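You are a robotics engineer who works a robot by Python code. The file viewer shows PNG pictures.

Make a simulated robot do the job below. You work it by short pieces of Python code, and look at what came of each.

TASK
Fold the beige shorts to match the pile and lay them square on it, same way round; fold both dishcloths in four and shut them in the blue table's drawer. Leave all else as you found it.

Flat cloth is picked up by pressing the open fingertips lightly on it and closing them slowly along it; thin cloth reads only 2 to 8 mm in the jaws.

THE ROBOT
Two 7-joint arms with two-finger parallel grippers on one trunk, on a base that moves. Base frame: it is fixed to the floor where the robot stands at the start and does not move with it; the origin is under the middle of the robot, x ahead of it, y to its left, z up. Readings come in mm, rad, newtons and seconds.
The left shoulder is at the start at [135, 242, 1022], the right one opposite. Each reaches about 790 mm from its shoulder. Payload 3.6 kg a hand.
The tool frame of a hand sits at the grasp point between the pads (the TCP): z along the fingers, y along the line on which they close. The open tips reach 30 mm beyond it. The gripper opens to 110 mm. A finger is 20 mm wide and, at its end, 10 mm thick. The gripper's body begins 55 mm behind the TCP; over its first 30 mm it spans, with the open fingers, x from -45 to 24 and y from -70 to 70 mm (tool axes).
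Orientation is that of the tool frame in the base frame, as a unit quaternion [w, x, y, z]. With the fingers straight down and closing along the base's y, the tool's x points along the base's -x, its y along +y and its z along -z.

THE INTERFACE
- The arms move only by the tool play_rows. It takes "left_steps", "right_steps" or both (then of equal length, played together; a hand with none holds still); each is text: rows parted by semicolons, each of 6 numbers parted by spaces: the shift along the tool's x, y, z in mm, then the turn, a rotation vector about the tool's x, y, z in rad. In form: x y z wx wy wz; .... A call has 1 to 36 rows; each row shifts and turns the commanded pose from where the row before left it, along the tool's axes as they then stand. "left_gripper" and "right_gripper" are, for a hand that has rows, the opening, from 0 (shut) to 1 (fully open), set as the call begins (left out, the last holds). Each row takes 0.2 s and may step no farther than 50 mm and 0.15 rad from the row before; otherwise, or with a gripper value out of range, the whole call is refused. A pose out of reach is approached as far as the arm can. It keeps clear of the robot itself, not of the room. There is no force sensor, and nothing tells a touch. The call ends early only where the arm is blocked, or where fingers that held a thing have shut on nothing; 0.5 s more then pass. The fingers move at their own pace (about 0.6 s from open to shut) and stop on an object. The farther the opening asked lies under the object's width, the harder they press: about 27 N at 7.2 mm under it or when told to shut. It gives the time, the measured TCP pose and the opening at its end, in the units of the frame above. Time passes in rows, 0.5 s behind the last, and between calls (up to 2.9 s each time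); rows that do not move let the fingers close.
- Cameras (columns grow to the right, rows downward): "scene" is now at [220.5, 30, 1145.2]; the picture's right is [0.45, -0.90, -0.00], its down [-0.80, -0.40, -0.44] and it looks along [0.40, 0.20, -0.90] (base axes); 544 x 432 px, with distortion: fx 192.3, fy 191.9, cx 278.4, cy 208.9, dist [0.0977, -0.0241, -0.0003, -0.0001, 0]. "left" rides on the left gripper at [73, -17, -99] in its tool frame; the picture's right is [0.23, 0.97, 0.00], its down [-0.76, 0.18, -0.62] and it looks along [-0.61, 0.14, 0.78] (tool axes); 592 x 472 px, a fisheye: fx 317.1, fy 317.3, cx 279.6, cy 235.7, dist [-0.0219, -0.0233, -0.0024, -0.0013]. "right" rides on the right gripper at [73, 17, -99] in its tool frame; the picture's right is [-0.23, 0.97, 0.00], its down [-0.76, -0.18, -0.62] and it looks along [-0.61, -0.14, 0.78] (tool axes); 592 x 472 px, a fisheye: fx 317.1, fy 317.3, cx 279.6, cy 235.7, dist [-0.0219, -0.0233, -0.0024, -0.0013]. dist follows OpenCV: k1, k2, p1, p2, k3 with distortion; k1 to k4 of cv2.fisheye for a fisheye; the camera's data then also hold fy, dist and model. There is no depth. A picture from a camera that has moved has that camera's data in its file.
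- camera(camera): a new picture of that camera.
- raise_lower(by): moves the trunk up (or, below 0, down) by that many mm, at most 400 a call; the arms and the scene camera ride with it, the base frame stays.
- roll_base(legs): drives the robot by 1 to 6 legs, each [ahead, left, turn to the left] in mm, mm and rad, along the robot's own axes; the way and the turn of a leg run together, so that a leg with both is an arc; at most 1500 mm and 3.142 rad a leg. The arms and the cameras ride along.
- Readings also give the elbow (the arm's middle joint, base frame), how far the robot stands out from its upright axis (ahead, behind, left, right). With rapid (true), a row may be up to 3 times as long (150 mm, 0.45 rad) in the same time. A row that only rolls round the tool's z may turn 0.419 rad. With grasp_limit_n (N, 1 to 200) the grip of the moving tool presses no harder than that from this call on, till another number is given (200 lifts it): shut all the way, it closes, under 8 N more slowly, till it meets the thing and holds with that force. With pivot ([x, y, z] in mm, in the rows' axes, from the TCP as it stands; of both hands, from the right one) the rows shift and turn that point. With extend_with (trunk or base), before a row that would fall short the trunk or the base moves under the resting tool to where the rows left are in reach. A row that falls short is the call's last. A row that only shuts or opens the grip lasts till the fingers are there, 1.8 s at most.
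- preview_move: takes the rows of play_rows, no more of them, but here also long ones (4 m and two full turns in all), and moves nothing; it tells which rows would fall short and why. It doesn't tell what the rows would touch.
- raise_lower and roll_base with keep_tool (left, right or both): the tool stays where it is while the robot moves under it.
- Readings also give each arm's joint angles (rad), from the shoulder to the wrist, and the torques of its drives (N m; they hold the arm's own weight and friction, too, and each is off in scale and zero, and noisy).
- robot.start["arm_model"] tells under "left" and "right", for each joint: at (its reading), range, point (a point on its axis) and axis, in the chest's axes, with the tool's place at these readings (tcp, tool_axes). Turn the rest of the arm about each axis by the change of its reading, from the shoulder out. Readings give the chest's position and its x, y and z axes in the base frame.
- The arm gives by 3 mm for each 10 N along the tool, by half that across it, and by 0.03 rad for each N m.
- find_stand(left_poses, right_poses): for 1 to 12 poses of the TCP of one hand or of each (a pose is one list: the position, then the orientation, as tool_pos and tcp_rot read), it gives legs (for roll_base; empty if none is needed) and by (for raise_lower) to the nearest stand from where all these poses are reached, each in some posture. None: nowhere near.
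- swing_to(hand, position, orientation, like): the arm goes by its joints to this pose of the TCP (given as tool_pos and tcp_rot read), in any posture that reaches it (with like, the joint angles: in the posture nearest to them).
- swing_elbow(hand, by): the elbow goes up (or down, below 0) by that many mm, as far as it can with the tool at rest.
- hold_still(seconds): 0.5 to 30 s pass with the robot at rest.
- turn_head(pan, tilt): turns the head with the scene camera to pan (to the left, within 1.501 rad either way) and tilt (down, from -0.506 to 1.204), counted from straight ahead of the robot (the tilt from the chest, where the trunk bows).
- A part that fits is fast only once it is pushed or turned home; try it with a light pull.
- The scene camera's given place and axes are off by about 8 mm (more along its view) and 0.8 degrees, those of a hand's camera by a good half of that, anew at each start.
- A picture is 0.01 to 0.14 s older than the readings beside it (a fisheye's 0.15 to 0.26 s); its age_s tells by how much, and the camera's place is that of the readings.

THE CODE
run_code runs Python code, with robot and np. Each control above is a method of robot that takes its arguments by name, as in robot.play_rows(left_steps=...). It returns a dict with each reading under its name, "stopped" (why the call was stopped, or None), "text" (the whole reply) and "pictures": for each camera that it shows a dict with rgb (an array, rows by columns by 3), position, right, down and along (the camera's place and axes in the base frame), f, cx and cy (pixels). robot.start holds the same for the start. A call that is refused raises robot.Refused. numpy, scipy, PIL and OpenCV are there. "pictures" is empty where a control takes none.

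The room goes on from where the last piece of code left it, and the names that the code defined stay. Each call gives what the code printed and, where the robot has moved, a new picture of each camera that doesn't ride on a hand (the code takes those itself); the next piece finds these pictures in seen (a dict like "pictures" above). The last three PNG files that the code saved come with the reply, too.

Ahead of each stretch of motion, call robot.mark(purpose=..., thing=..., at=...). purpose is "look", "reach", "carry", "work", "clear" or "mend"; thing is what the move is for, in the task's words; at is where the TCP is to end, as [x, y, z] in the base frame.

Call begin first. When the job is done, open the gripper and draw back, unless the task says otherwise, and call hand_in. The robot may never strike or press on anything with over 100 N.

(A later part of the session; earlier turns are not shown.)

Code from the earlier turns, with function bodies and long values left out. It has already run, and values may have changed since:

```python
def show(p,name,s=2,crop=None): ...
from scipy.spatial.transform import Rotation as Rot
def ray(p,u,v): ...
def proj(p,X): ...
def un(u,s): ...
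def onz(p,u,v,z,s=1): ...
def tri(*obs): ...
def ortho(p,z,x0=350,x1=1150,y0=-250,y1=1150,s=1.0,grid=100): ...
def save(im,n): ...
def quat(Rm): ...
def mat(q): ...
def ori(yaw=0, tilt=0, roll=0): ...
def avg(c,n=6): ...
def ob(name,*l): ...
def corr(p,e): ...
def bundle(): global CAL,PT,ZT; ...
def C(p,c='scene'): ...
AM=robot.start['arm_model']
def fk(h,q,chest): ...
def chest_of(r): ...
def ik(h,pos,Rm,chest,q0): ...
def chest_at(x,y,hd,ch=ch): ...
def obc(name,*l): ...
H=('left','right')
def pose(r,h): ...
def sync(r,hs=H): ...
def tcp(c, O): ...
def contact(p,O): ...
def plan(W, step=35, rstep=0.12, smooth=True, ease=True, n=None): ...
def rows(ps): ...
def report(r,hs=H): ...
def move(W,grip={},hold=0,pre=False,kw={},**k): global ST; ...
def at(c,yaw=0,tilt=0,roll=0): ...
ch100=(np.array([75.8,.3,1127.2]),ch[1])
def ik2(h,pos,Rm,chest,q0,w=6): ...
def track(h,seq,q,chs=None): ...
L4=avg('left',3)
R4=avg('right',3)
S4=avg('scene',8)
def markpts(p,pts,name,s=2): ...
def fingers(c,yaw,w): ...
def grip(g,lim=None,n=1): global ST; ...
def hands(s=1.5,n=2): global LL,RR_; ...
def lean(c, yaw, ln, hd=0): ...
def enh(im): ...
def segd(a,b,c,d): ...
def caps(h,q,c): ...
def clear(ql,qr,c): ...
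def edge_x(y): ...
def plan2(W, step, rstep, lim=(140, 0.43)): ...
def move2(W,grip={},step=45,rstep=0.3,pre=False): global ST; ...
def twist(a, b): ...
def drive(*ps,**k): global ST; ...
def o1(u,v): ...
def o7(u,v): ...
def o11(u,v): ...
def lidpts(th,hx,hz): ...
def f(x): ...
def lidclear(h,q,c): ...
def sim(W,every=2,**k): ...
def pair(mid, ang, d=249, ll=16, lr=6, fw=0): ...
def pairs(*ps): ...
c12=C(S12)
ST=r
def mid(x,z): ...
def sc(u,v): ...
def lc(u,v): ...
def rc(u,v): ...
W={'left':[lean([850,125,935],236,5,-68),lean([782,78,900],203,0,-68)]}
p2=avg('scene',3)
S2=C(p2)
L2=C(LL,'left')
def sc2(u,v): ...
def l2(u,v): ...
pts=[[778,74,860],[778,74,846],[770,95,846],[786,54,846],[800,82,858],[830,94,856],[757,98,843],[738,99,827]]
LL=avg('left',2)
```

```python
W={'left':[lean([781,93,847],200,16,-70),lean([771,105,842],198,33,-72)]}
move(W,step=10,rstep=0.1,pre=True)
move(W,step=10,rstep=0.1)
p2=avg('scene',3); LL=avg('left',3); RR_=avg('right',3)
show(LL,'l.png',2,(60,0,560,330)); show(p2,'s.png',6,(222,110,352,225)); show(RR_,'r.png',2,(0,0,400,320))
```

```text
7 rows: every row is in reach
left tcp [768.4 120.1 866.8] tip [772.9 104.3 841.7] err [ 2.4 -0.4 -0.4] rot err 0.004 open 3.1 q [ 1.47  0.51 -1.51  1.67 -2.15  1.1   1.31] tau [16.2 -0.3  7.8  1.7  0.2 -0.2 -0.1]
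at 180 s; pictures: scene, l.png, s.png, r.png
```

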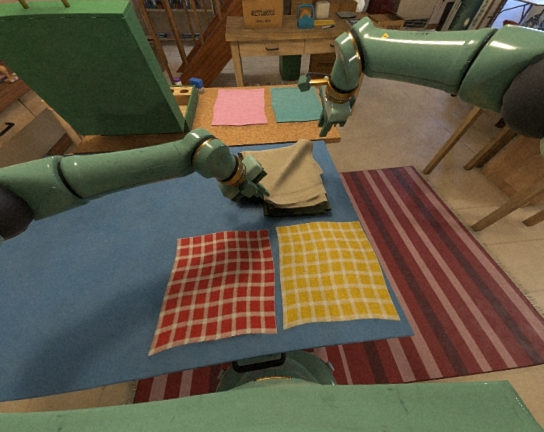

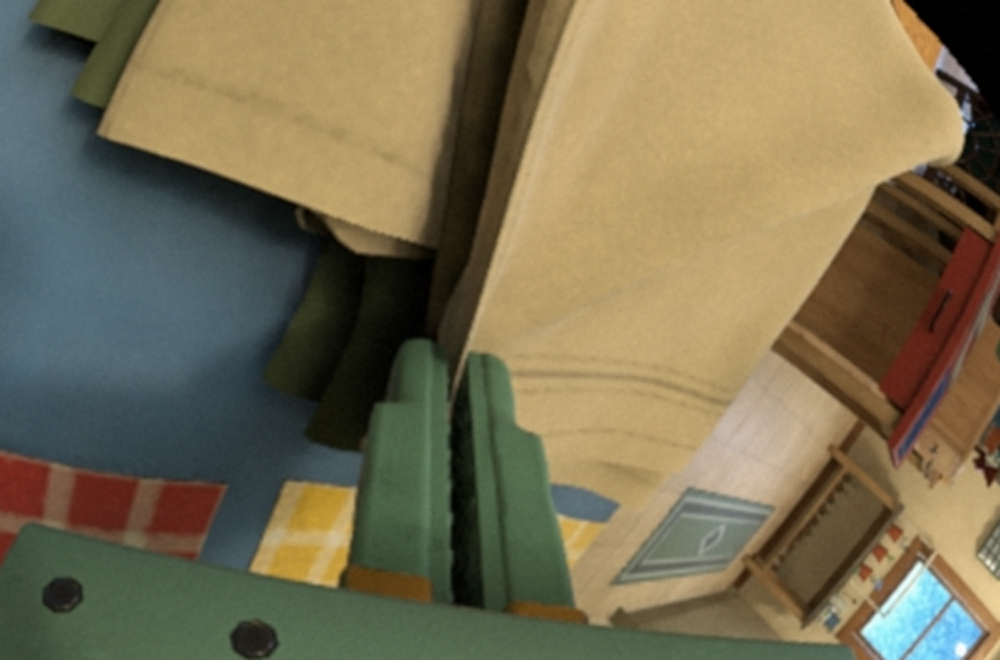

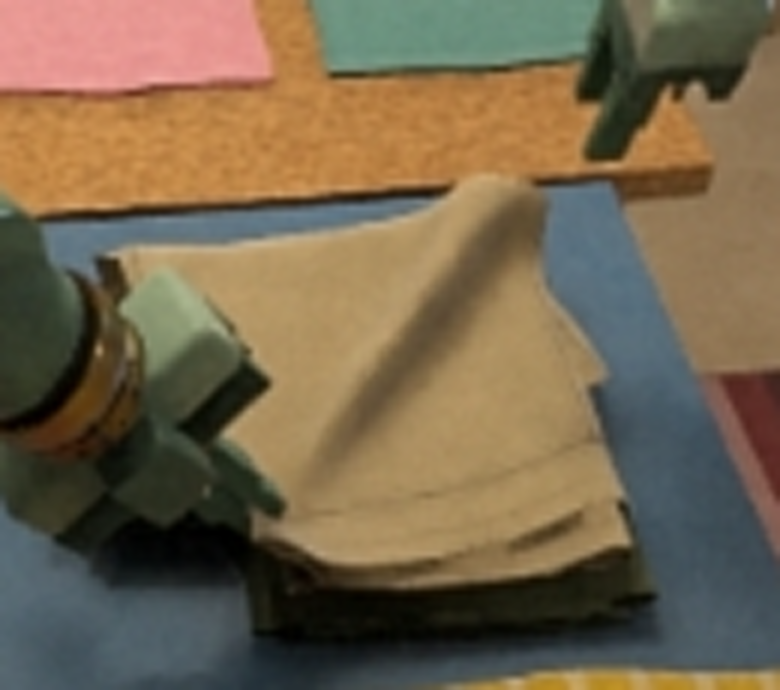

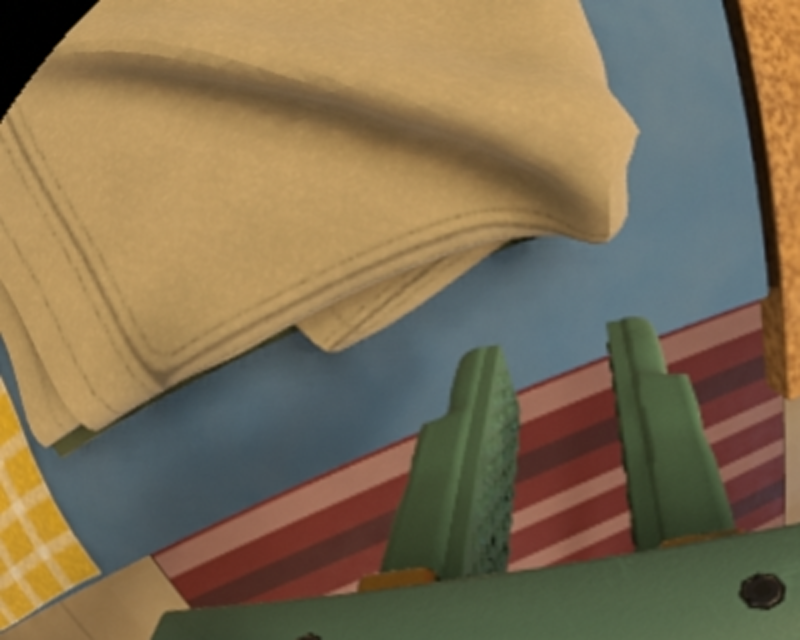

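```python
robot.mark(purpose='clear',thing='beige shorts',at=[745,175,940])
move({'left':[lean([771,108,843],198,36,-72)]},grip={'left':16},step=6,ease=False,hold=1)
move({'left':[lean([763,132,862],198,36,-72),lean([748,165,915],196,22,-72)]},step=22)
p2=avg('scene',4); LL=avg('left',3); RR_=avg('right',3)
show(LL,'l.png',2,(60,0,560,330)); show(p2,'s.png',6,(222,110,352,225)); show(RR_,'r.png',2,(0,0,400,320))
```

```text
left tcp [768.  123.9 867.3] tip [773.2 107.1 843. ] err [ 2.4 -0.9  0. ] rot err 0.003 open 16.1 q [ 1.44  0.55 -1.49  1.7  -2.15  1.04  1.32] tau [16.3  0.7  8.1  1.9 -0.  -0.5 -0.1]
left tcp [746.1 176.3 942. ] tip [747.2 164.9 914.2] err [ 1.6  0.6 -0.8] rot err 0.003 open 16.1 q [ 1.7   0.62 -1.53  1.83 -2.05  1.43  1.21] tau [16.2 -0.3  8.   0.3  0.  -0.2 -0.1]
at 182 s; pictures: scene, l.png, s.png, r.png
```

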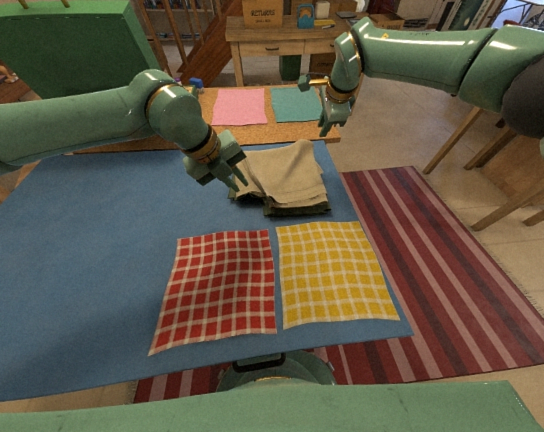

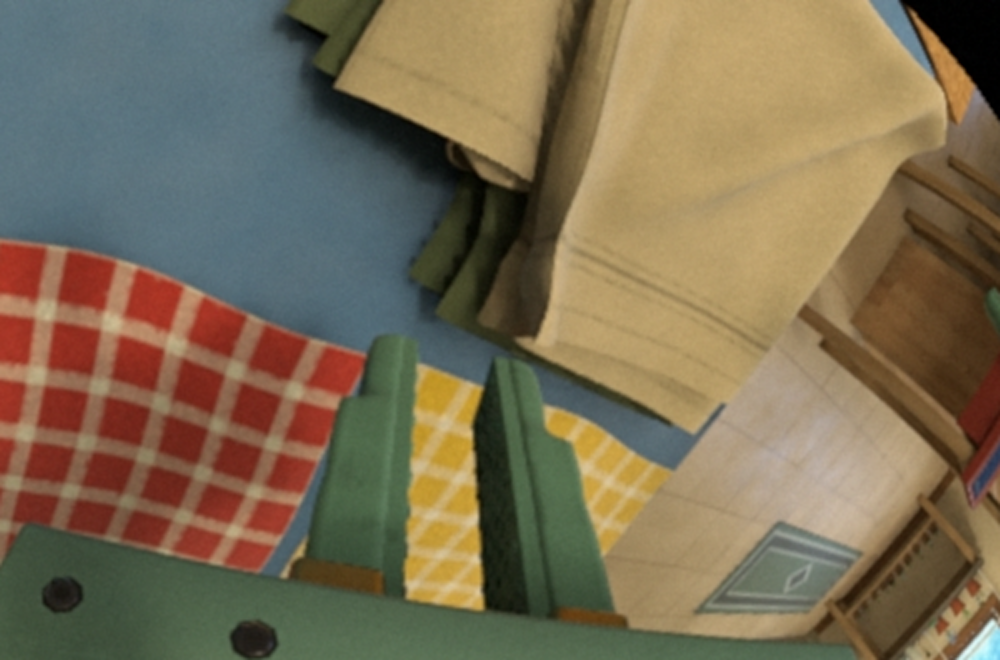

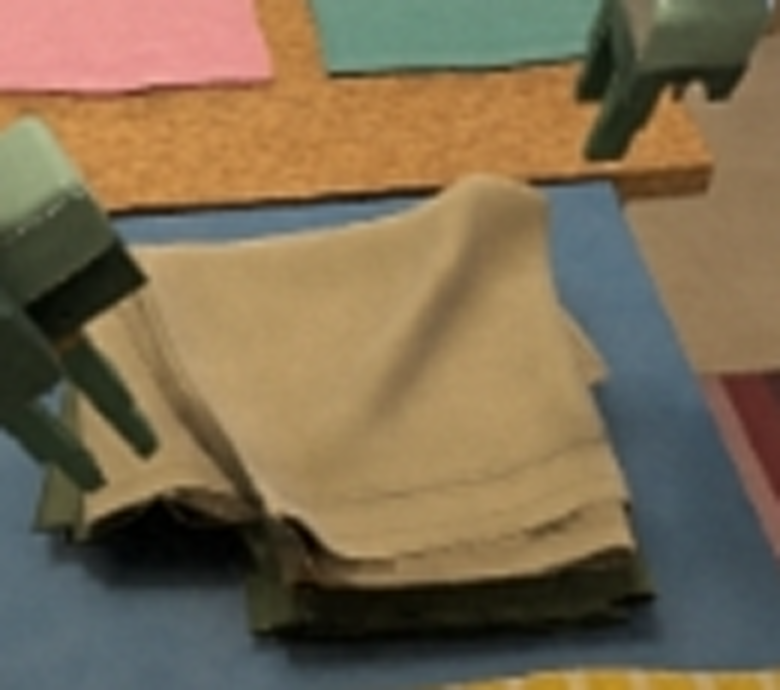

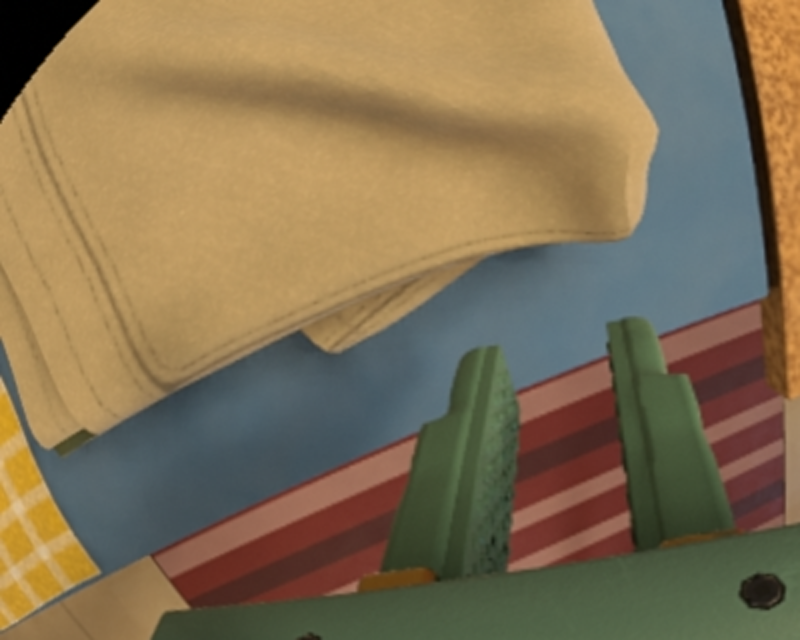

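```python
p2=avg('scene',10); LL=avg('left',6); RR_=avg('right',4)
def enh(im,g=0.6): return (255*(im/255.)**g).astype(np.uint8)
show(enh(LL['rgb']),'l.png',5,(190,0,400,190)); show(enh(p2['rgb']),'s.png',10,(225,170,335,222))
S2=C(p2); L2=C(LL,'left'); R2=C(RR_,'right')
def l3(u,v): return (L2,60+(u+.5)/2-.5,(v+.5)/2-.5,1)
def r3(u,v): return (R2,u,v,2)
for n,a,b in [('top waist corner',sc2(283,517),l3(517,340)),('bulge',sc2(487,175),r3(657,132)),('far right',sc2(546,205),r3(632,236)),('inner hem',sc2(606,378),r3(335,351)),('top waist right',sc2(624,503),r3(103,432)),('low waist right',sc2(632,543),r3(45,445)),('far right b',l3(945,145),r3(632,236))]:
    print(n,tri(a,b))
```

```text
top waist corner (array([748.9, 101.2, 857.9]), [2.8, 2.8])
bulge (array([1006.1,  -63.7,  854.4]), [2.7, 2.7])
far right (array([ 992.8, -103.2,  837.2]), [0.7, 0.7])
inner hem (array([ 862.6, -104.8,  811.5]), [1.0, 1.0])
top waist right (array([757.4, -78.4, 825.4]), [2.1, 2.1])
low waist right (array([728.3, -69.1, 829. ]), [0.5, 0.5])
far right b (array([982. , -96.2, 859.8]), [0.7, 0.7])
at 182 s; pictures: l.png, s.png
```

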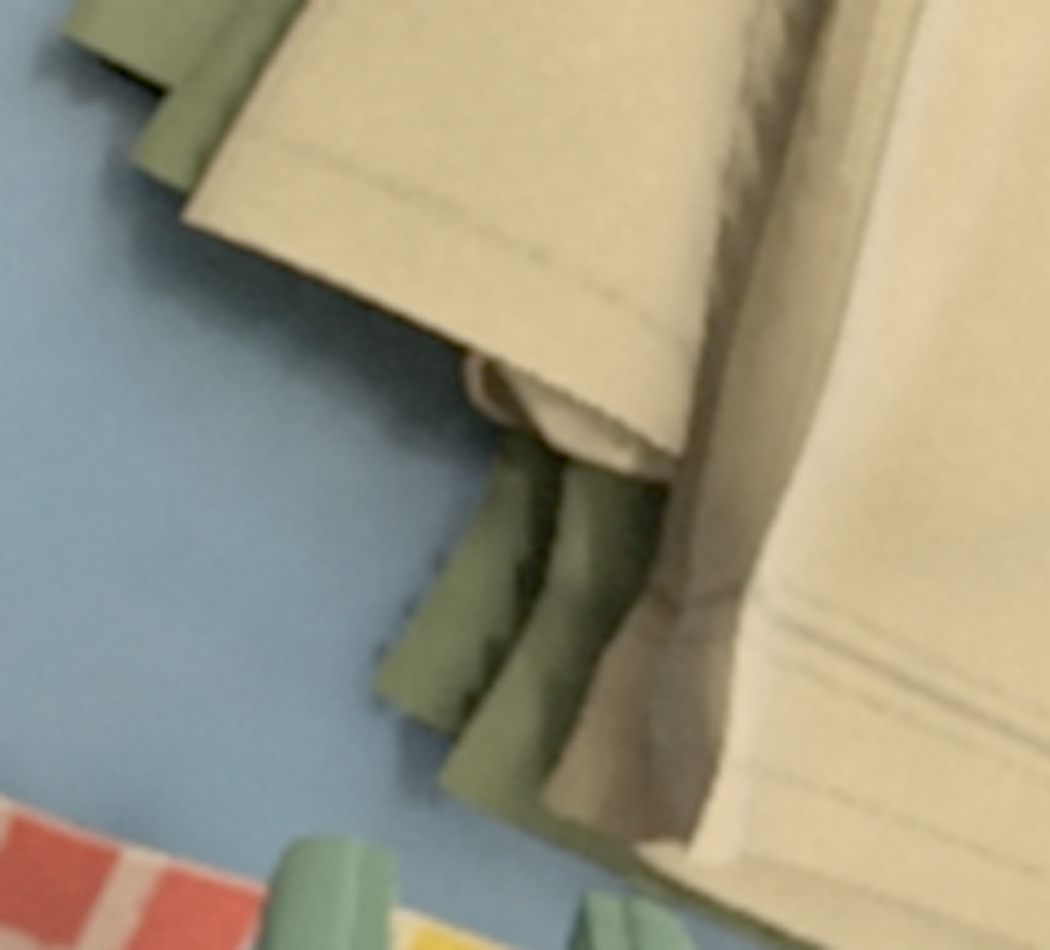

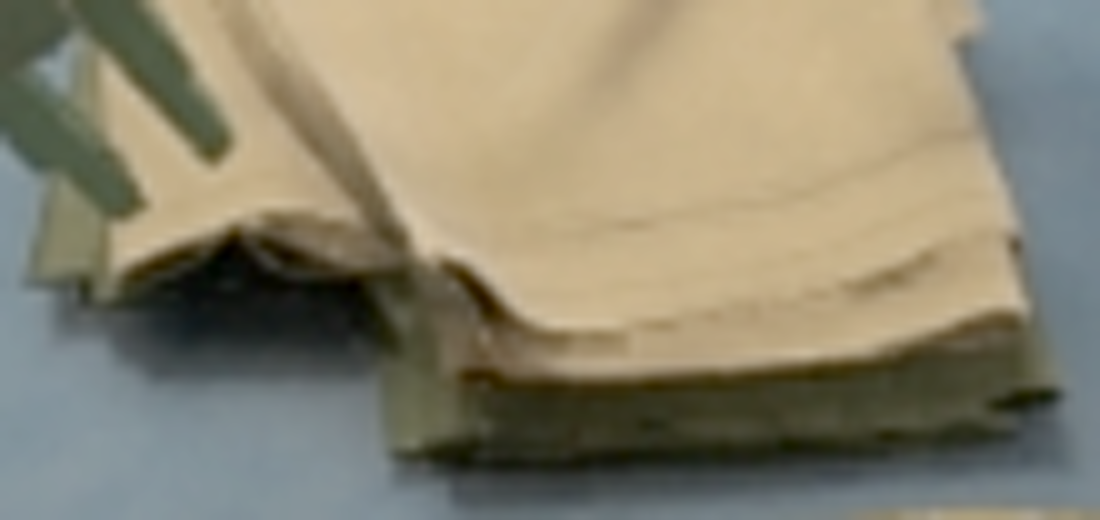

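```python
p3=avg('scene',10); S3=C(p3)
save(ortho(S3,782,350,780,-220,440,1.9,50),'o.png')
print(ST['chest position'], robot.start['chest position'], robot.start['chest axes'])
```

```text
[288.3, 158.3, 1132.4] [117.1, 0.1, 1028.3] [[0.946, 0.0, -0.3241], [0.0, 1.0, -0.0001], [0.3241, 0.0001, 0.946]]
at 182 s; pictures: o.png
```

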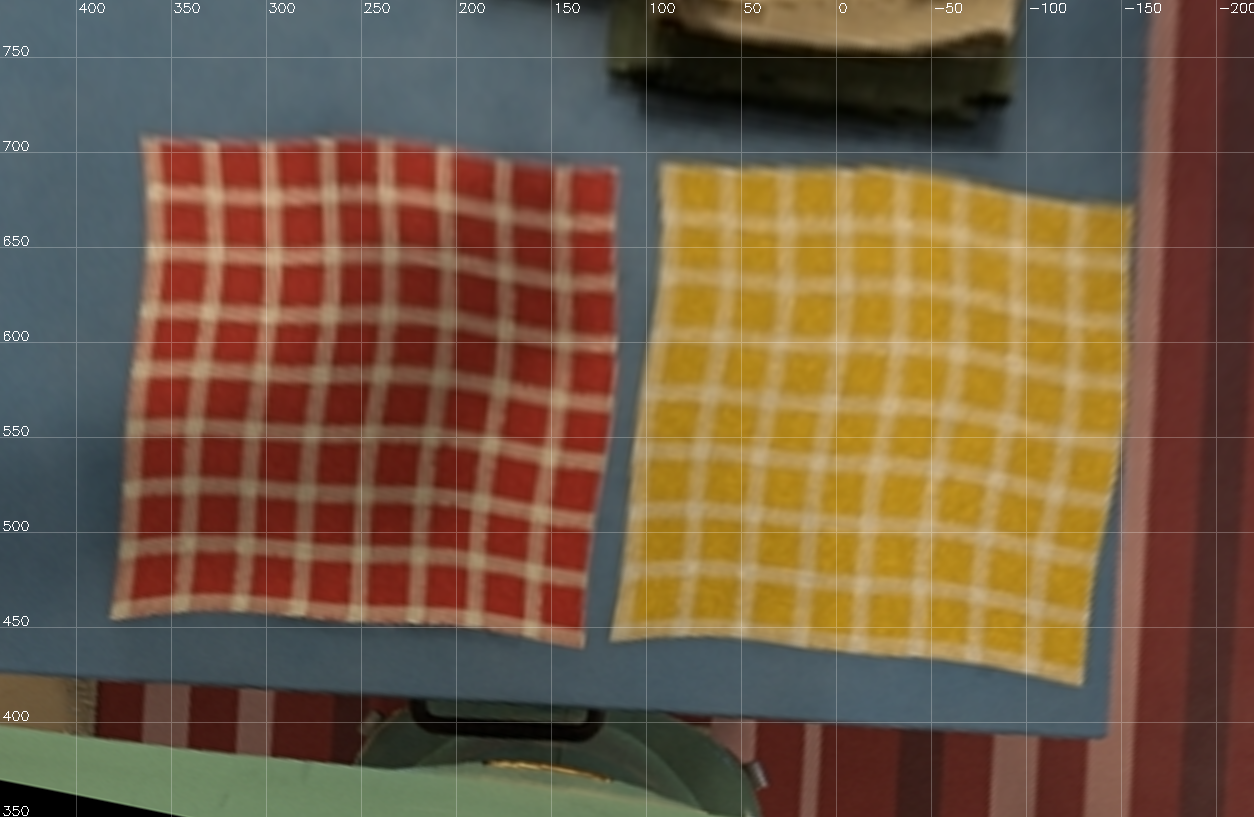

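```python
RED=dict(NL=np.array([454,382.]),NR=np.array([439,132.]),FR=np.array([691,114.]),FL=np.array([708,365.]))
YEL=dict(NL=np.array([443,118.]),NR=np.array([419,-130.]),FR=np.array([672,-157.]),FL=np.array([694,92.]))
def frame(K):
    c=sum(K.values())/4; a=(K['FL']+K['FR']-K['NL']-K['NR']); b=(K['FL']+K['NL']-K['FR']-K['NR'])
    th=(np.arctan2(a[1],a[0])+np.arctan2(-b[0],b[1]))/2
    return c,np.degrees(th)
def loc(K,s,t,z):
    c,th=frame(K); th=np.radians(th); return [c[0]+s*np.cos(th)-t*np.sin(th),c[1]+s*np.sin(th)+t*np.cos(th),z]
print(frame(RED),frame(YEL))
ch0=(np.array([117.1,0.1,1028.3]),np.array(robot.start['chest axes']).T)
def test(base,chh,seqs):
    c=chest_at(*base,ch=chh); 
    for seq in seqs:
        q={h:ST[h+'_joint angles'] for h in H}; out=[]
        for pr in seq:
            e={}
            for h in pr:
                for _ in range(3): q[h],e[h]=ik2(h,*pr[h],c,q[h])
            mg=min(np.min(np.minimum(q[h]-np.array(AM[h]['range'])[:,0],np.array(AM[h]['range'])[:,1]-q[h])) for h in pr)
            out.append((round(float(max(e.values())),1),round(float(mg),2),clear(q['left'],q['right'],c)[0]))
        print('   ',out)
def fold1(K,fw=25):
    th=frame(K)[1]
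    return [pair(loc(K,108,0,782),90+th,220,ll=4,lr=2,fw=0),pair(loc(K,0,0,880),90+th,220,ll=4,lr=2,fw=fw/2),pair(loc(K,-100,0,795),90+th,220,ll=4,lr=2,fw=fw)]
for x in (20,60,100,140):
    for nm,chh in (('100',ch100),('0',ch0)):
        print(x,nm); test((x,130,-0.07),chh,[fold1(RED),fold1(YEL)])
```

```text
(array([573.  , 248.25]), np.float64(-3.8057452510770475)) (array([557.  , -19.25]), np.float64(-5.64552633260363))
20 100
    [(25.2, 0.05, 78), (0.1, 0.45, 67), (1.3, 0.02, 67)]
    [(21.7, 0.08, 79), (0.1, 0.53, 67), (0.7, 0.04, 67)]
20 0
    [(0.4, 0.2, 67), (0.0, 0.49, 67), (22.6, 0.02, 66)]
    [(0.2, 0.27, 67), (0.1, 0.49, 67), (22.5, 0.02, 67)]
60 100
    [(1.4, 0.12, 68), (0.1, 0.47, 67), (7.5, 0.02, 67)]
    [(0.8, 0.16, 68), (0.1, 0.47, 67), (6.2, 0.02, 67)]
60 0
    [(0.1, 0.35, 67), (0.1, 0.33, 67), (52.6, 0.02, 71)]
    [(0.0, 0.39, 67), (0.1, 0.33, 67), (52.5, 0.02, 66)]
100 100
    [(0.1, 0.31, 67), (0.1, 0.31, 67), (26.3, 0.02, 66)]
    [(0.1, 0.33, 67), (0.2, 0.31, 67), (26.2, 0.02, 64)]
100 0
    [(0.0, 0.43, 67), (0.2, 0.18, 67), (82.1, 0.02, 78)]
    [(0.0, 0.46, 67), (0.2, 0.18, 67), (82.0, 0.02, 71)]
140 100
    [(0.0, 0.41, 67), (0.3, 0.16, 67), (54.1, 0.02, 64)]
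    [(0.1, 0.41, 67), (0.3, 0.15, 67), (54.3, 0.02, 58)]
140 0
    [(0.0, 0.49, 67), (0.6, 0.04, 67), (111.2, 0.02, 85)]
    [(0.1, 0.5, 67), (0.6, 0.04, 67), (111.1, 0.02, 78)]
at 182 s; pictures: none, as the robot has not moved
```

```python
def chZ(t):
    a=t/100; R_=Rot.from_rotvec((1-a)*Rot.from_matrix(ch0[1]).as_rotvec()+a*Rot.from_matrix(ch100[1]).as_rotvec()).as_matrix()
    return (1-a)*ch0[0]+a*ch100[0],R_
def foldm(K):
    th=frame(K)[1]
    return [pair(loc(K,0,0,782),90+th,220,ll=4,lr=2,fw=0),pair(loc(K,0,0,925),90+th,220,ll=4,lr=2,fw=0),pair(loc(K,-105,0,795),90+th,220,ll=4,lr=2,fw=8)]
def track(h,c,poses,q=None):
    q=ST[h+'_joint angles'] if q is None else q; out=[]
    for P_,O in poses:
        for _ in range(3): q,e=ik2(h,P_,O,c,q)
        mg=np.min(np.minimum(q-np.array(AM[h]['range'])[:,0],np.array(AM[h]['range'])[:,1]-q))
        out.append((round(float(e),1),round(float(mg),2)))
    return out,q
def hp(h,pull,tilt,yaw):
    return lean([395-pull+10*np.sin(np.radians(tilt)),178+pull*0.061,697-10*np.cos(np.radians(tilt))],yaw,tilt,-3.5)
for x in (-70,-40,-10):
  for t in (0,50,100):
    print(x,t); test((x,130,-0.061),chZ(t),[foldm(RED),foldm(YEL)])
    c=chest_at(x,130,-0.061,ch=chZ(t))
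    for h,yw in (('left',266.5),('right',-93.5)):
        for t0,t1 in ((35,5),(45,20)):
            print('      ',h,t0,t1,track(h,c,[hp(h,0,t0,yw),hp(h,100,(t0+t1)/2,yw),hp(h,200,t1,yw)])[0])
```

```text
-70 0
    [(0.2, 0.27, 67), (0.3, 0.21, 67), (0.1, 0.48, 67)]
    [(0.1, 0.35, 67), (0.2, 0.3, 67), (0.1, 0.46, 67)]
       left 35 5 [(36.0, 0.02), (22.5, 0.02), (19.1, 0.02)]
       left 45 20 [(67.3, 0.02), (60.2, 0.02), (61.2, 0.02)]
       right 35 5 [(0.3, 0.15), (0.3, 0.17), (0.3, 0.15)]
       right 45 20 [(0.6, 0.04), (0.6, 0.05), (0.9, 0.02)]
-70 50
    [(0.7, 0.15, 67), (0.7, 0.15, 67), (0.1, 0.45, 67)]
    [(0.2, 0.25, 67), (0.3, 0.25, 67), (0.1, 0.55, 67)]
       left 35 5 [(40.9, 0.02), (26.5, 0.02), (18.1, 0.02)]
       left 45 20 [(72.8, 0.02), (65.4, 0.02), (63.6, 0.02)]
       right 35 5 [(0.4, 0.14), (0.3, 0.18), (0.2, 0.18)]
       right 45 20 [(0.8, 0.02), (0.6, 0.05), (0.6, 0.04)]
-70 100
    [(13.8, 0.05, 73), (5.6, 0.06, 69), (0.1, 0.42, 67)]
    [(8.8, 0.09, 72), (1.7, 0.14, 68), (0.1, 0.52, 67)]
       left 35 5 [(42.9, 0.02), (27.6, 0.02), (16.5, 0.02)]
       left 45 20 [(75.1, 0.02), (67.4, 0.02), (63.4, 0.02)]
       right 35 5 [(0.4, 0.09), (0.3, 0.19), (0.2, 0.21)]
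       right 45 20 [(3.8, 0.02), (0.7, 0.02), (0.6, 0.06)]
-40 0
    [(0.1, 0.36, 67), (0.1, 0.33, 67), (0.1, 0.36, 67)]
    [(0.0, 0.42, 67), (0.1, 0.39, 67), (0.1, 0.34, 67)]
       left 35 5 [(45.1, 0.02), (33.4, 0.02), (32.8, 0.02)]
       left 45 20 [(75.9, 0.02), (70.4, 0.02), (73.7, 0.02)]
       right 35 5 [(0.4, 0.12), (0.3, 0.13), (0.3, 0.1)]
       right 45 20 [(1.9, 0.02), (0.9, 0.02), (10.5, 0.02)]
-40 50
    [(0.1, 0.3, 67), (0.1, 0.3, 67), (0.1, 0.46, 67)]
    [(0.1, 0.36, 67), (0.1, 0.36, 67), (0.1, 0.44, 67)]
       left 35 5 [(50.2, 0.02), (37.1, 0.02), (30.3, 0.02)]
       left 45 20 [(81.7, 0.02), (75.5, 0.02), (75.2, 0.02)]
       right 35 5 [(0.5, 0.1), (0.3, 0.14), (0.3, 0.15)]
       right 45 20 [(7.9, 0.02), (1.7, 0.02), (4.0, 0.02)]
-40 100
    [(0.6, 0.17, 67), (0.2, 0.24, 67), (0.1, 0.45, 67)]
    [(0.3, 0.24, 67), (0.1, 0.31, 67), (0.1, 0.49, 67)]
       left 35 5 [(52.3, 0.02), (37.9, 0.02), (27.9, 0.02)]
       left 45 20 [(84.2, 0.02), (77.3, 0.02), (74.5, 0.02)]
       right 35 5 [(0.5, 0.05), (0.4, 0.16), (0.3, 0.18)]
       right 45 20 [(12.3, 0.02), (3.2, 0.02), (0.7, 0.02)]
-10 0
    [(0.0, 0.42, 67), (0.1, 0.4, 67), (0.2, 0.24, 67)]
    [(0.0, 0.47, 67), (0.0, 0.45, 67), (0.2, 0.22, 67)]
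       left 35 5 [(54.4, 0.02), (44.7, 0.02), (46.3, 0.02)]
       left 45 20 [(84.6, 0.02), (80.9, 0.02), (86.3, 0.02)]
       right 35 5 [(0.5, 0.08), (0.4, 0.08), (0.5, 0.05)]
       right 45 20 [(11.7, 0.02), (13.3, 0.02), (25.0, 0.02)]
-10 50
    [(0.1, 0.38, 67), (0.1, 0.38, 67), (0.1, 0.34, 67)]
    [(0.0, 0.42, 67), (0.0, 0.43, 67), (0.2, 0.32, 67)]
       left 35 5 [(59.6, 0.02), (48.0, 0.02), (42.9, 0.02)]
       left 45 20 [(90.7, 0.02), (85.9, 0.02), (87.1, 0.02)]
       right 35 5 [(0.5, 0.07), (0.4, 0.11), (0.4, 0.1)]
       right 45 20 [(17.0, 0.02), (13.0, 0.02), (17.2, 0.02)]
-10 100
    [(0.1, 0.3, 67), (0.1, 0.35, 67), (0.1, 0.46, 67)]
    [(0.1, 0.35, 67), (0.1, 0.39, 67), (0.2, 0.42, 67)]
       left 35 5 [(61.8, 0.02), (48.5, 0.02), (39.6, 0.02)]
       left 45 20 [(93.4, 0.02), (87.4, 0.02), (85.7, 0.02)]
       right 35 5 [(0.6, 0.02), (0.4, 0.13), (0.4, 0.14)]
       right 45 20 [(21.1, 0.02), (13.6, 0.02), (12.0, 0.02)]
at 182 s; pictures: none, as the robot has not moved
```

```python
fp=[[x,y,0] for x in np.linspace(-345,175,7) for y in (-130,390)]+[[-345,y,0] for y in np.linspace(-130,390,7)]
markpts(c12,fp,'a.png',2)
markpts(L2,fp,'b.png',2)
markpts(R2,fp,'c.png',2)
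```

```text
at 182 s; pictures: a.png, b.png, c.png
```

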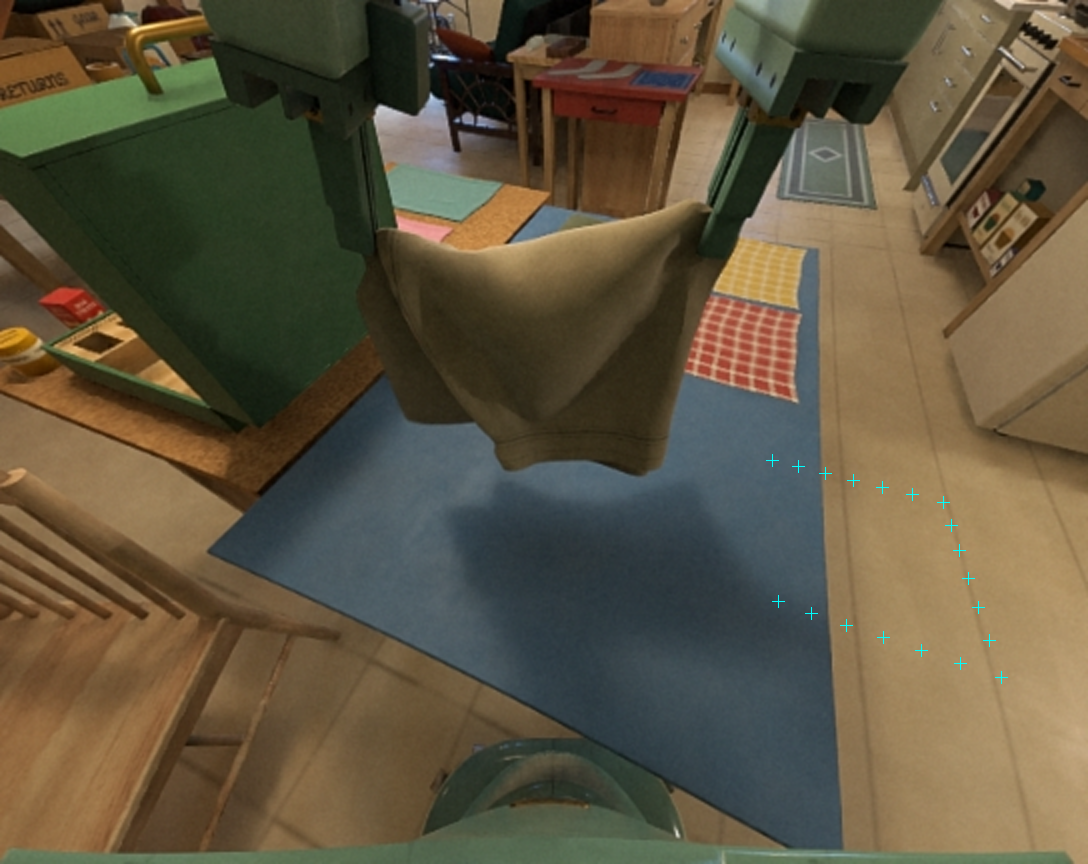

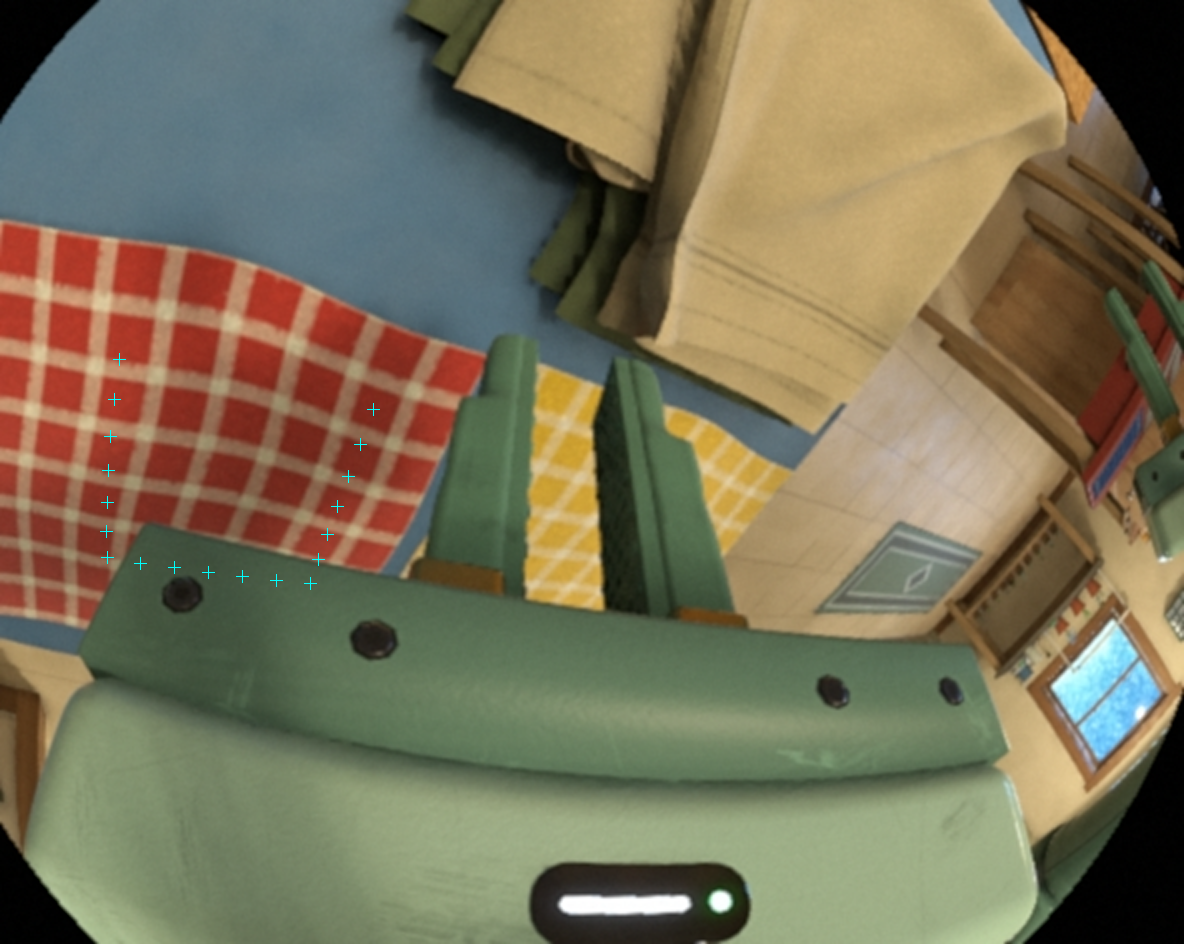

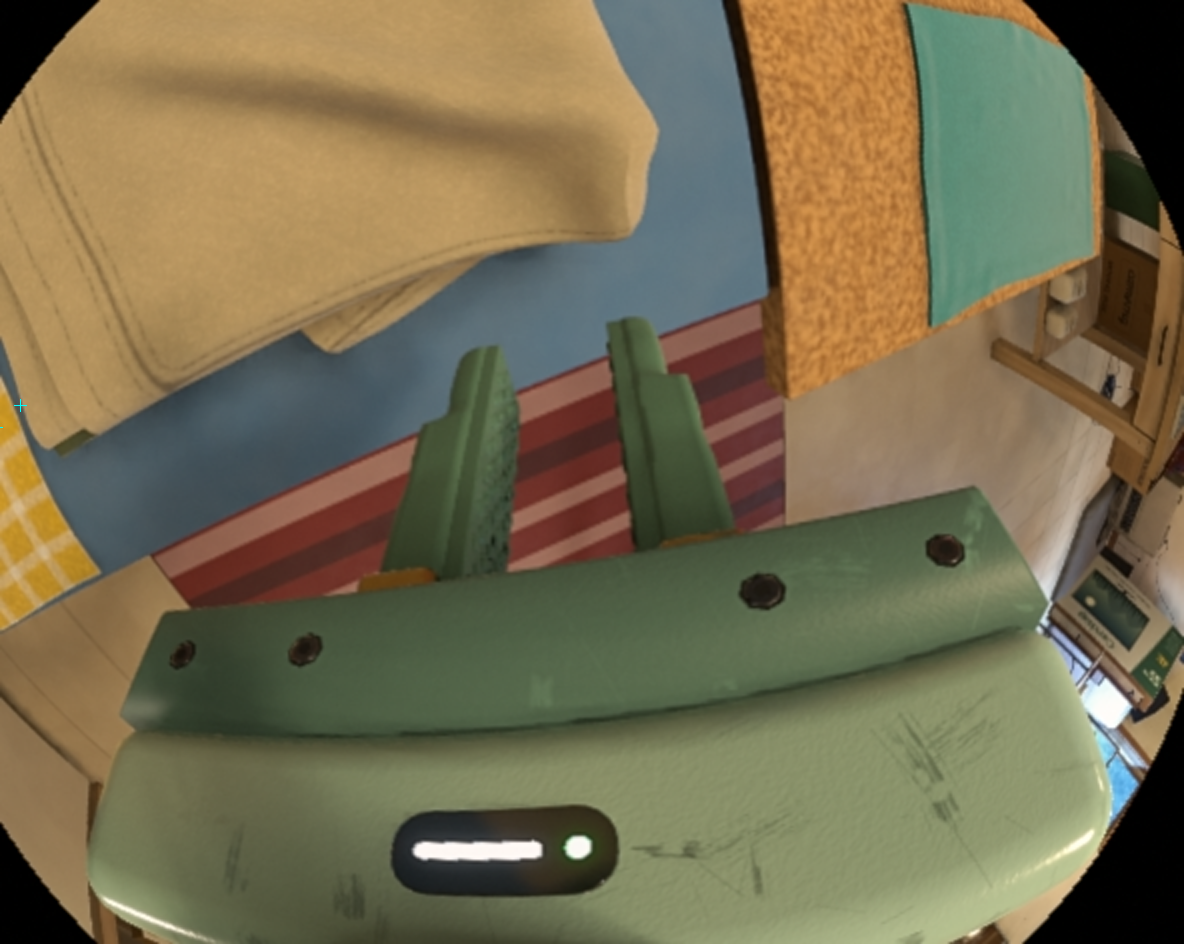

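```python
robot.mark(purpose='reach',thing='dishcloths',at=[557,-19,812])
drive((-32,125,-0.061))
robot.camera(camera='scene')
p=avg('scene',4); show(p,'s.png',2); hands(1.2,2); report(ST)
```

```text
legs [[-266.88, -67.9, 0.07]]
None [-29.3, 124.3, -0.051] [44.3, 117.6, 1126.8] [730.0, 300.0, 470.0, 420.0] [350.9, 508.1, 1110.0] [336.9, -239.0, 1173.0]
left tcp [478.9 170.3 939.9] tip [481.6 159.3 912.1] err [0. 0. 0.] rot err 0.000 open 16.1 q [ 1.72  0.65 -1.52  1.91 -2.08  1.44  1.27] tau [15.2  0.6  8.1  0.5  0.  -0.3 -0.1]
right tcp [657.2 -86.6 964.2] tip [668.5 -91.9 936.2] err [0. 0. 0.] rot err 0.000 open 23.8 q [ 1.98  0.41 -1.89  1.14 -1.89  1.31 -1.25] tau [17.8 -0.8  6.4 -2.7  0.  -0.3 -0.1]
at 185 s; pictures: scene, s.png, h.png
```

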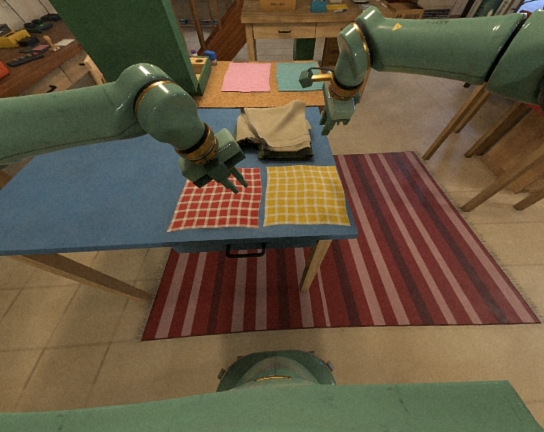

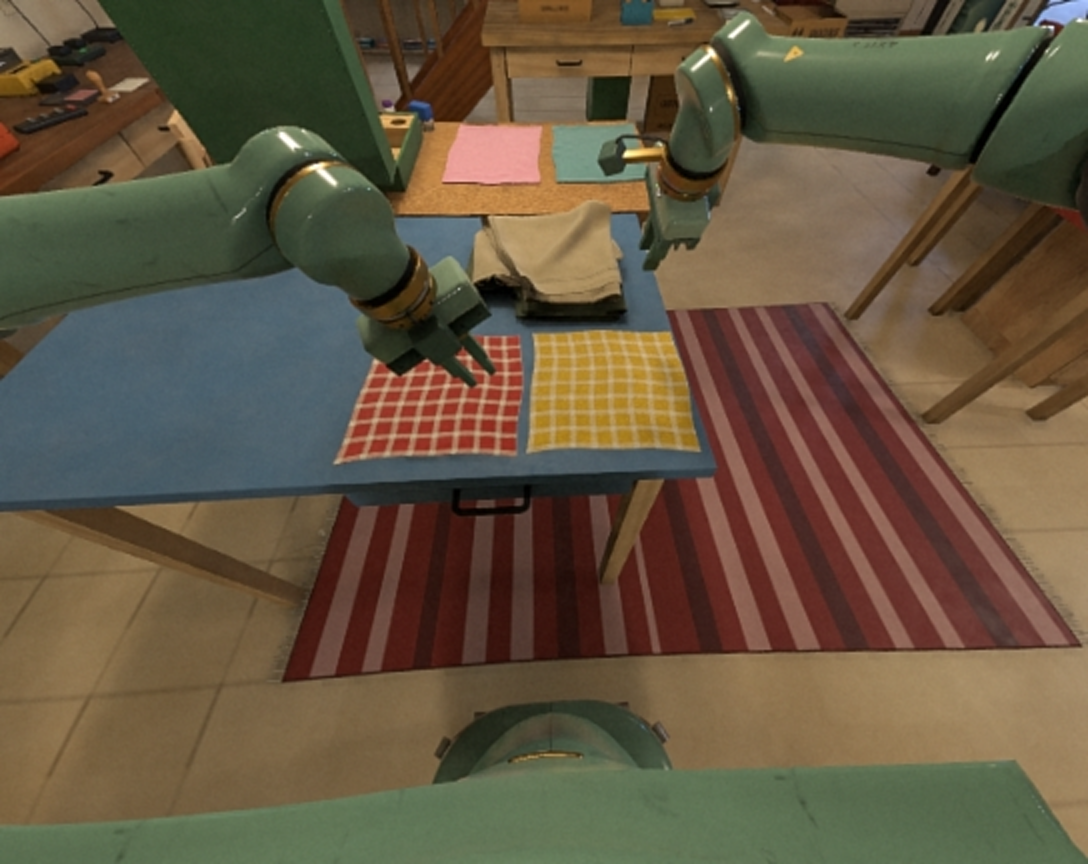

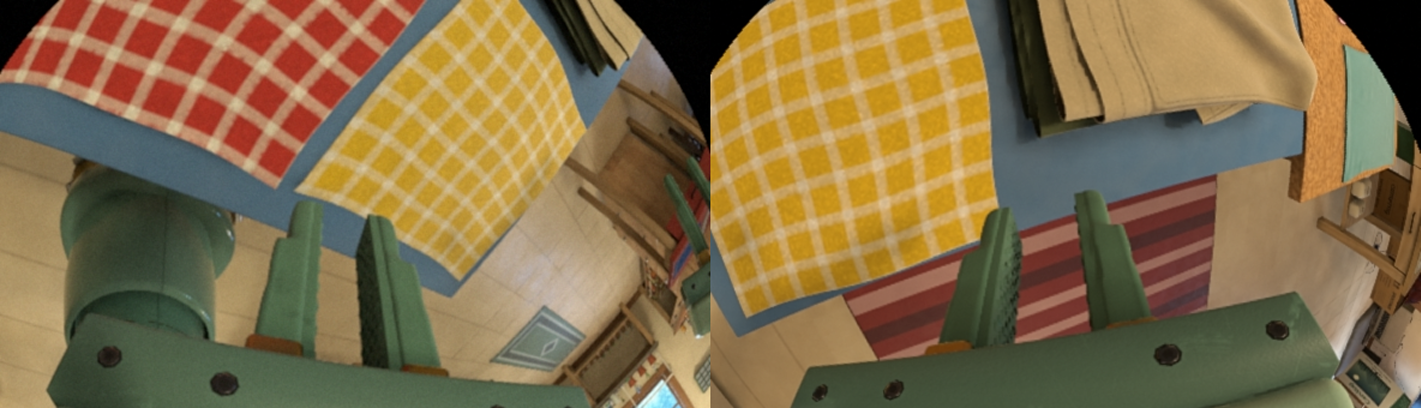

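```python
ST=robot.camera(camera='scene'); report(ST)
S4=C(p); L4=C(LL,'left'); R4=C(RR_,'right')
ims=[ortho(c_,782,390,730,-190,150,1.6,50) for c_ in (S4,L4,R4)]
save(np.hstack(ims),'o.png')
show(p,'s.png',8,(165,225,325,265))
show(p3,'s3.png',8,(215,335,305,385))
```

```text
Traceback (most recent call last):
  File "code101", line 1, in <module>
    ST=robot.camera(camera='scene'); report(ST)
                                     ~~~~~~^^^^
  File "code13", line 47, in report
    p,O=pose(r,h)
        ~~~~^^^^^
  File "code13", line 4, in pose
    def pose(r,h): return np.array(r[h+'_tool_pos'],float),mat(r[h+'_tcp_rot'])
                                   ~^^^^^^^^^^^^^^^
KeyError: 'left_tool_pos'
at 185 s; pictures: none, as the robot has not moved
```

```python
print(list(ST.keys()))
ST=robot.hold_still(seconds=0.5); report(ST); sync(ST); print(ST['robot x, y, heading'],ST['chest position'])
S4=C(p); L4=C(LL,'left'); R4=C(RR_,'right')
ims=[ortho(c_,782,390,730,-190,150,1.6,50) for c_ in (S4,L4,R4)]
save(np.hstack(ims),'o.png')
show(p,'s.png',8,(165,225,325,265))
show(p3,'s3.png',8,(215,335,305,385))
```

```text
['stopped', 'text', 'taken', 'pictures']
left tcp [478.6 170.3 940.2] tip [481.3 159.3 912.4] err [-0.3  0.   0.3] rot err 0.000 open 16.1 q [ 1.72  0.65 -1.52  1.91 -2.08  1.44  1.27] tau [15.3  0.4  8.1  0.6 -0.1 -0.3 -0. ]
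right tcp [656.9 -86.5 964.6] tip [668.2 -91.8 936.6] err [-0.3  0.1  0.4] rot err 0.000 open 23.8 q [ 1.98  0.41 -1.89  1.14 -1.89  1.31 -1.25] tau [17.5 -0.4  6.7 -2.8 -0.  -0.3 -0.1]
[-29.2, 124.3, -0.051] [43.9, 117.6, 1126.8]
at 185 s; pictures: scene, o.png, s.png, s3.png
```

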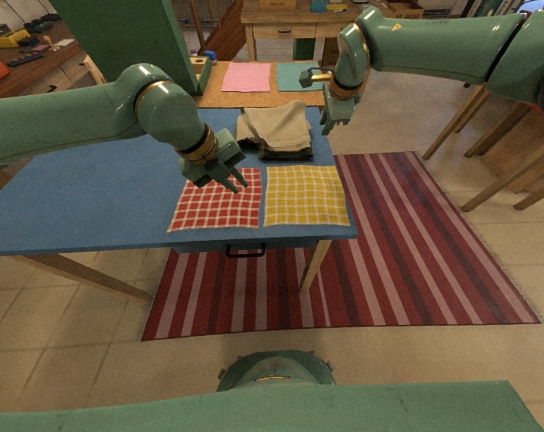

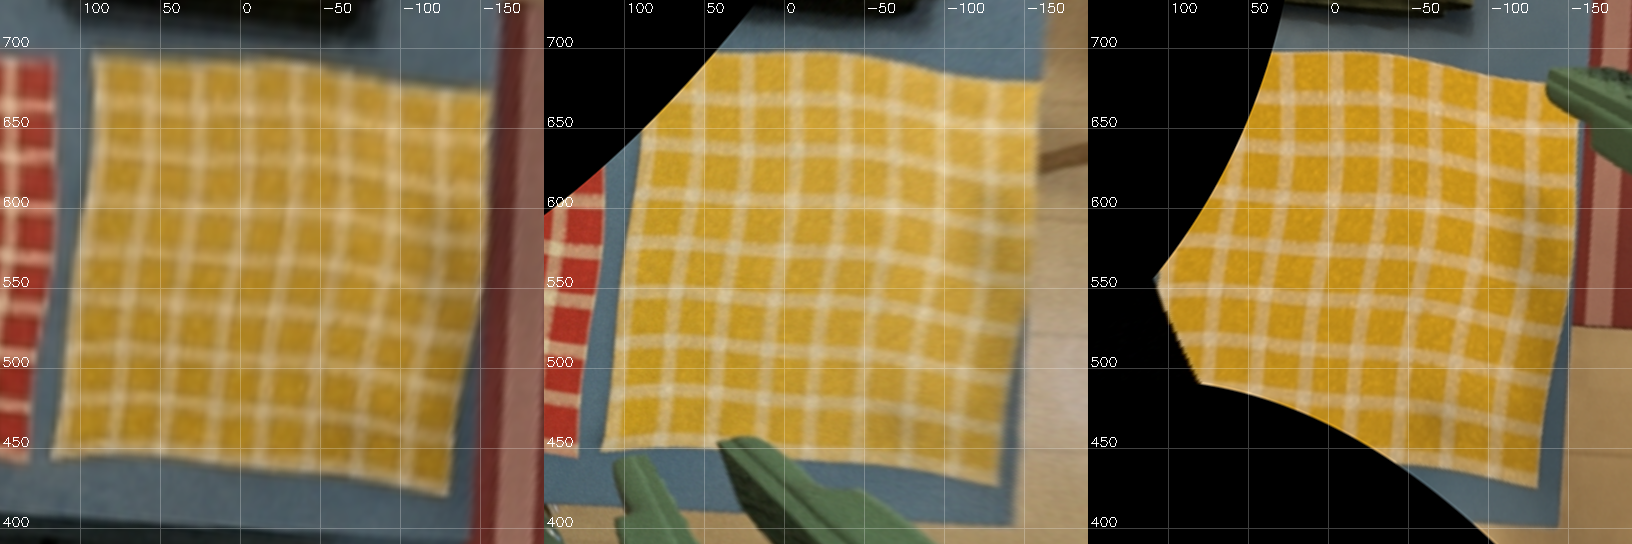

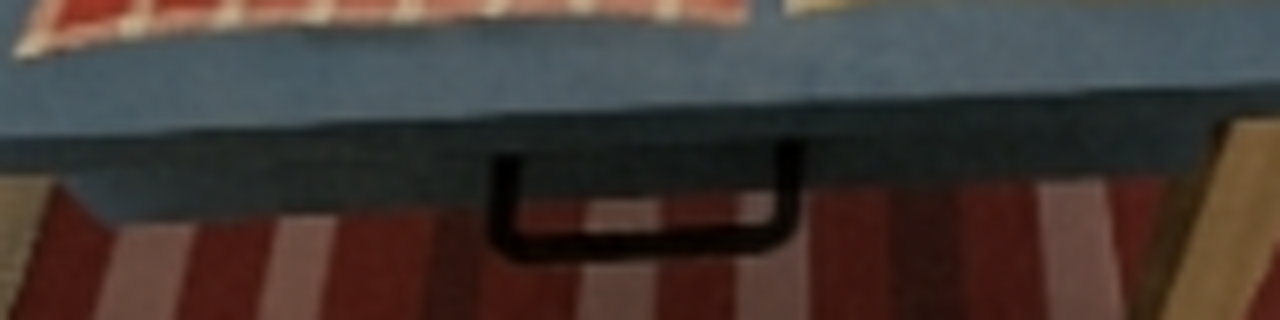

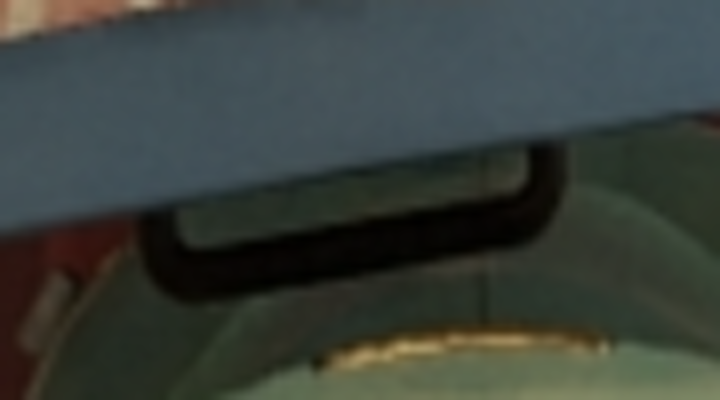

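```python
YM=np.array([562.5,-26]); ya=85.1
A0=pair([*YM,840],ya,226,ll=5,lr=2); A1=pair([*YM,792],ya,223,ll=5,lr=2)
W={'left':[lean([530,125,885],235,12,-80),A0['left'],A1['left']],'right':[lean([600,-122,890],ya+180,4,0),A0['right'],A1['right']]}
sim(W,step=30,rstep=0.14)
move(W,step=30,rstep=0.14,pre=True)
```

```text
0 [[483.0, 160.0, 912.0], [668.0, -85.0, 937.0]] lid (578, 'cam') arms (179, 'body', 'cam') {'left': np.float64(0.0), 'right': np.float64(0.0)} [ 351.  507. 1132.]
2 [[496.0, 152.0, 907.0], [648.0, -97.0, 925.0]] lid (572, 'cam') arms (159, 'body', 'cam') {'left': np.float64(0.0), 'right': np.float64(0.0)} [ 362.  486. 1138.]
4 [[517.0, 136.0, 895.0], [619.0, -114.0, 904.0]] lid (566, 'cam') arms (131, 'body', 'cam') {'left': np.float64(0.0), 'right': np.float64(0.0)} [ 376.  449. 1136.]
6 [[538.0, 119.0, 880.0], [591.0, -126.0, 883.0]] lid (566, 'cam') arms (106, 'body', 'cam') {'left': np.float64(0.0), 'right': np.float64(0.0)} [ 386.  403. 1132.]
8 [[563.0, 96.0, 862.0], [564.0, -135.0, 863.0]] lid (571, 'cam') arms (82, 'body', 'cam') {'left': np.float64(0.0), 'right': np.float64(0.0)} [ 388.  333. 1125.]
10 [[572.0, 86.0, 832.0], [553.0, -139.0, 832.0]] lid (575, 'body') arms (70, 'wrist', 'cam') {'left': np.float64(0.1), 'right': np.float64(0.0)} [ 378.  278. 1101.]
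12 [[572.0, 85.0, 792.0], [553.0, -137.0, 792.0]] lid (581, 'body') arms (68, 'wrist', 'cam') {'left': np.float64(0.2), 'right': np.float64(0.0)} [ 372.  267. 1075.]
12 rows: every row is in reach
at 185 s; pictures: scene
```

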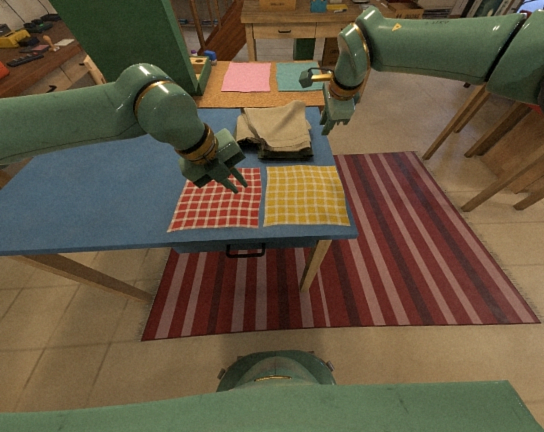

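```python
robot.mark(purpose='reach',thing='yellow dishcloth',at=[572,87,812])
move(W,grip={'left':44,'right':44},step=30,rstep=0.14)
hands(1.4,2)
L5=C(LL,'left'); R5=C(RR_,'right')
save(np.hstack([ortho(L5,782,490,650,20,180,3,20),ortho(R5,782,470,630,-200,-40,3,20)]),'o.png')
```

```text
left tcp [568.3  83.8 824.3] tip [567.8  76.5 793.5] err [-3.5  1.3  2.4] rot err 0.005 open 44.2 q [ 1.62 -0.11 -1.71  0.75 -2.18  1.73  1.9 ] tau [18.6 -1.   5.  -0.2 -0.   0.  -0.1]
right tcp [ 550.3 -138.9  825.2] tip [ 549.8 -145.1  794.9] err [-2.6 -0.8  3.2] rot err 0.002 open 43.8 q [ 1.8   0.58 -1.97  1.31 -1.81  1.39 -1.23] tau [16.5  0.4  6.6 -1.4  0.2 -0.1 -0.1]
at 189 s; pictures: scene, h.png, o.png
```

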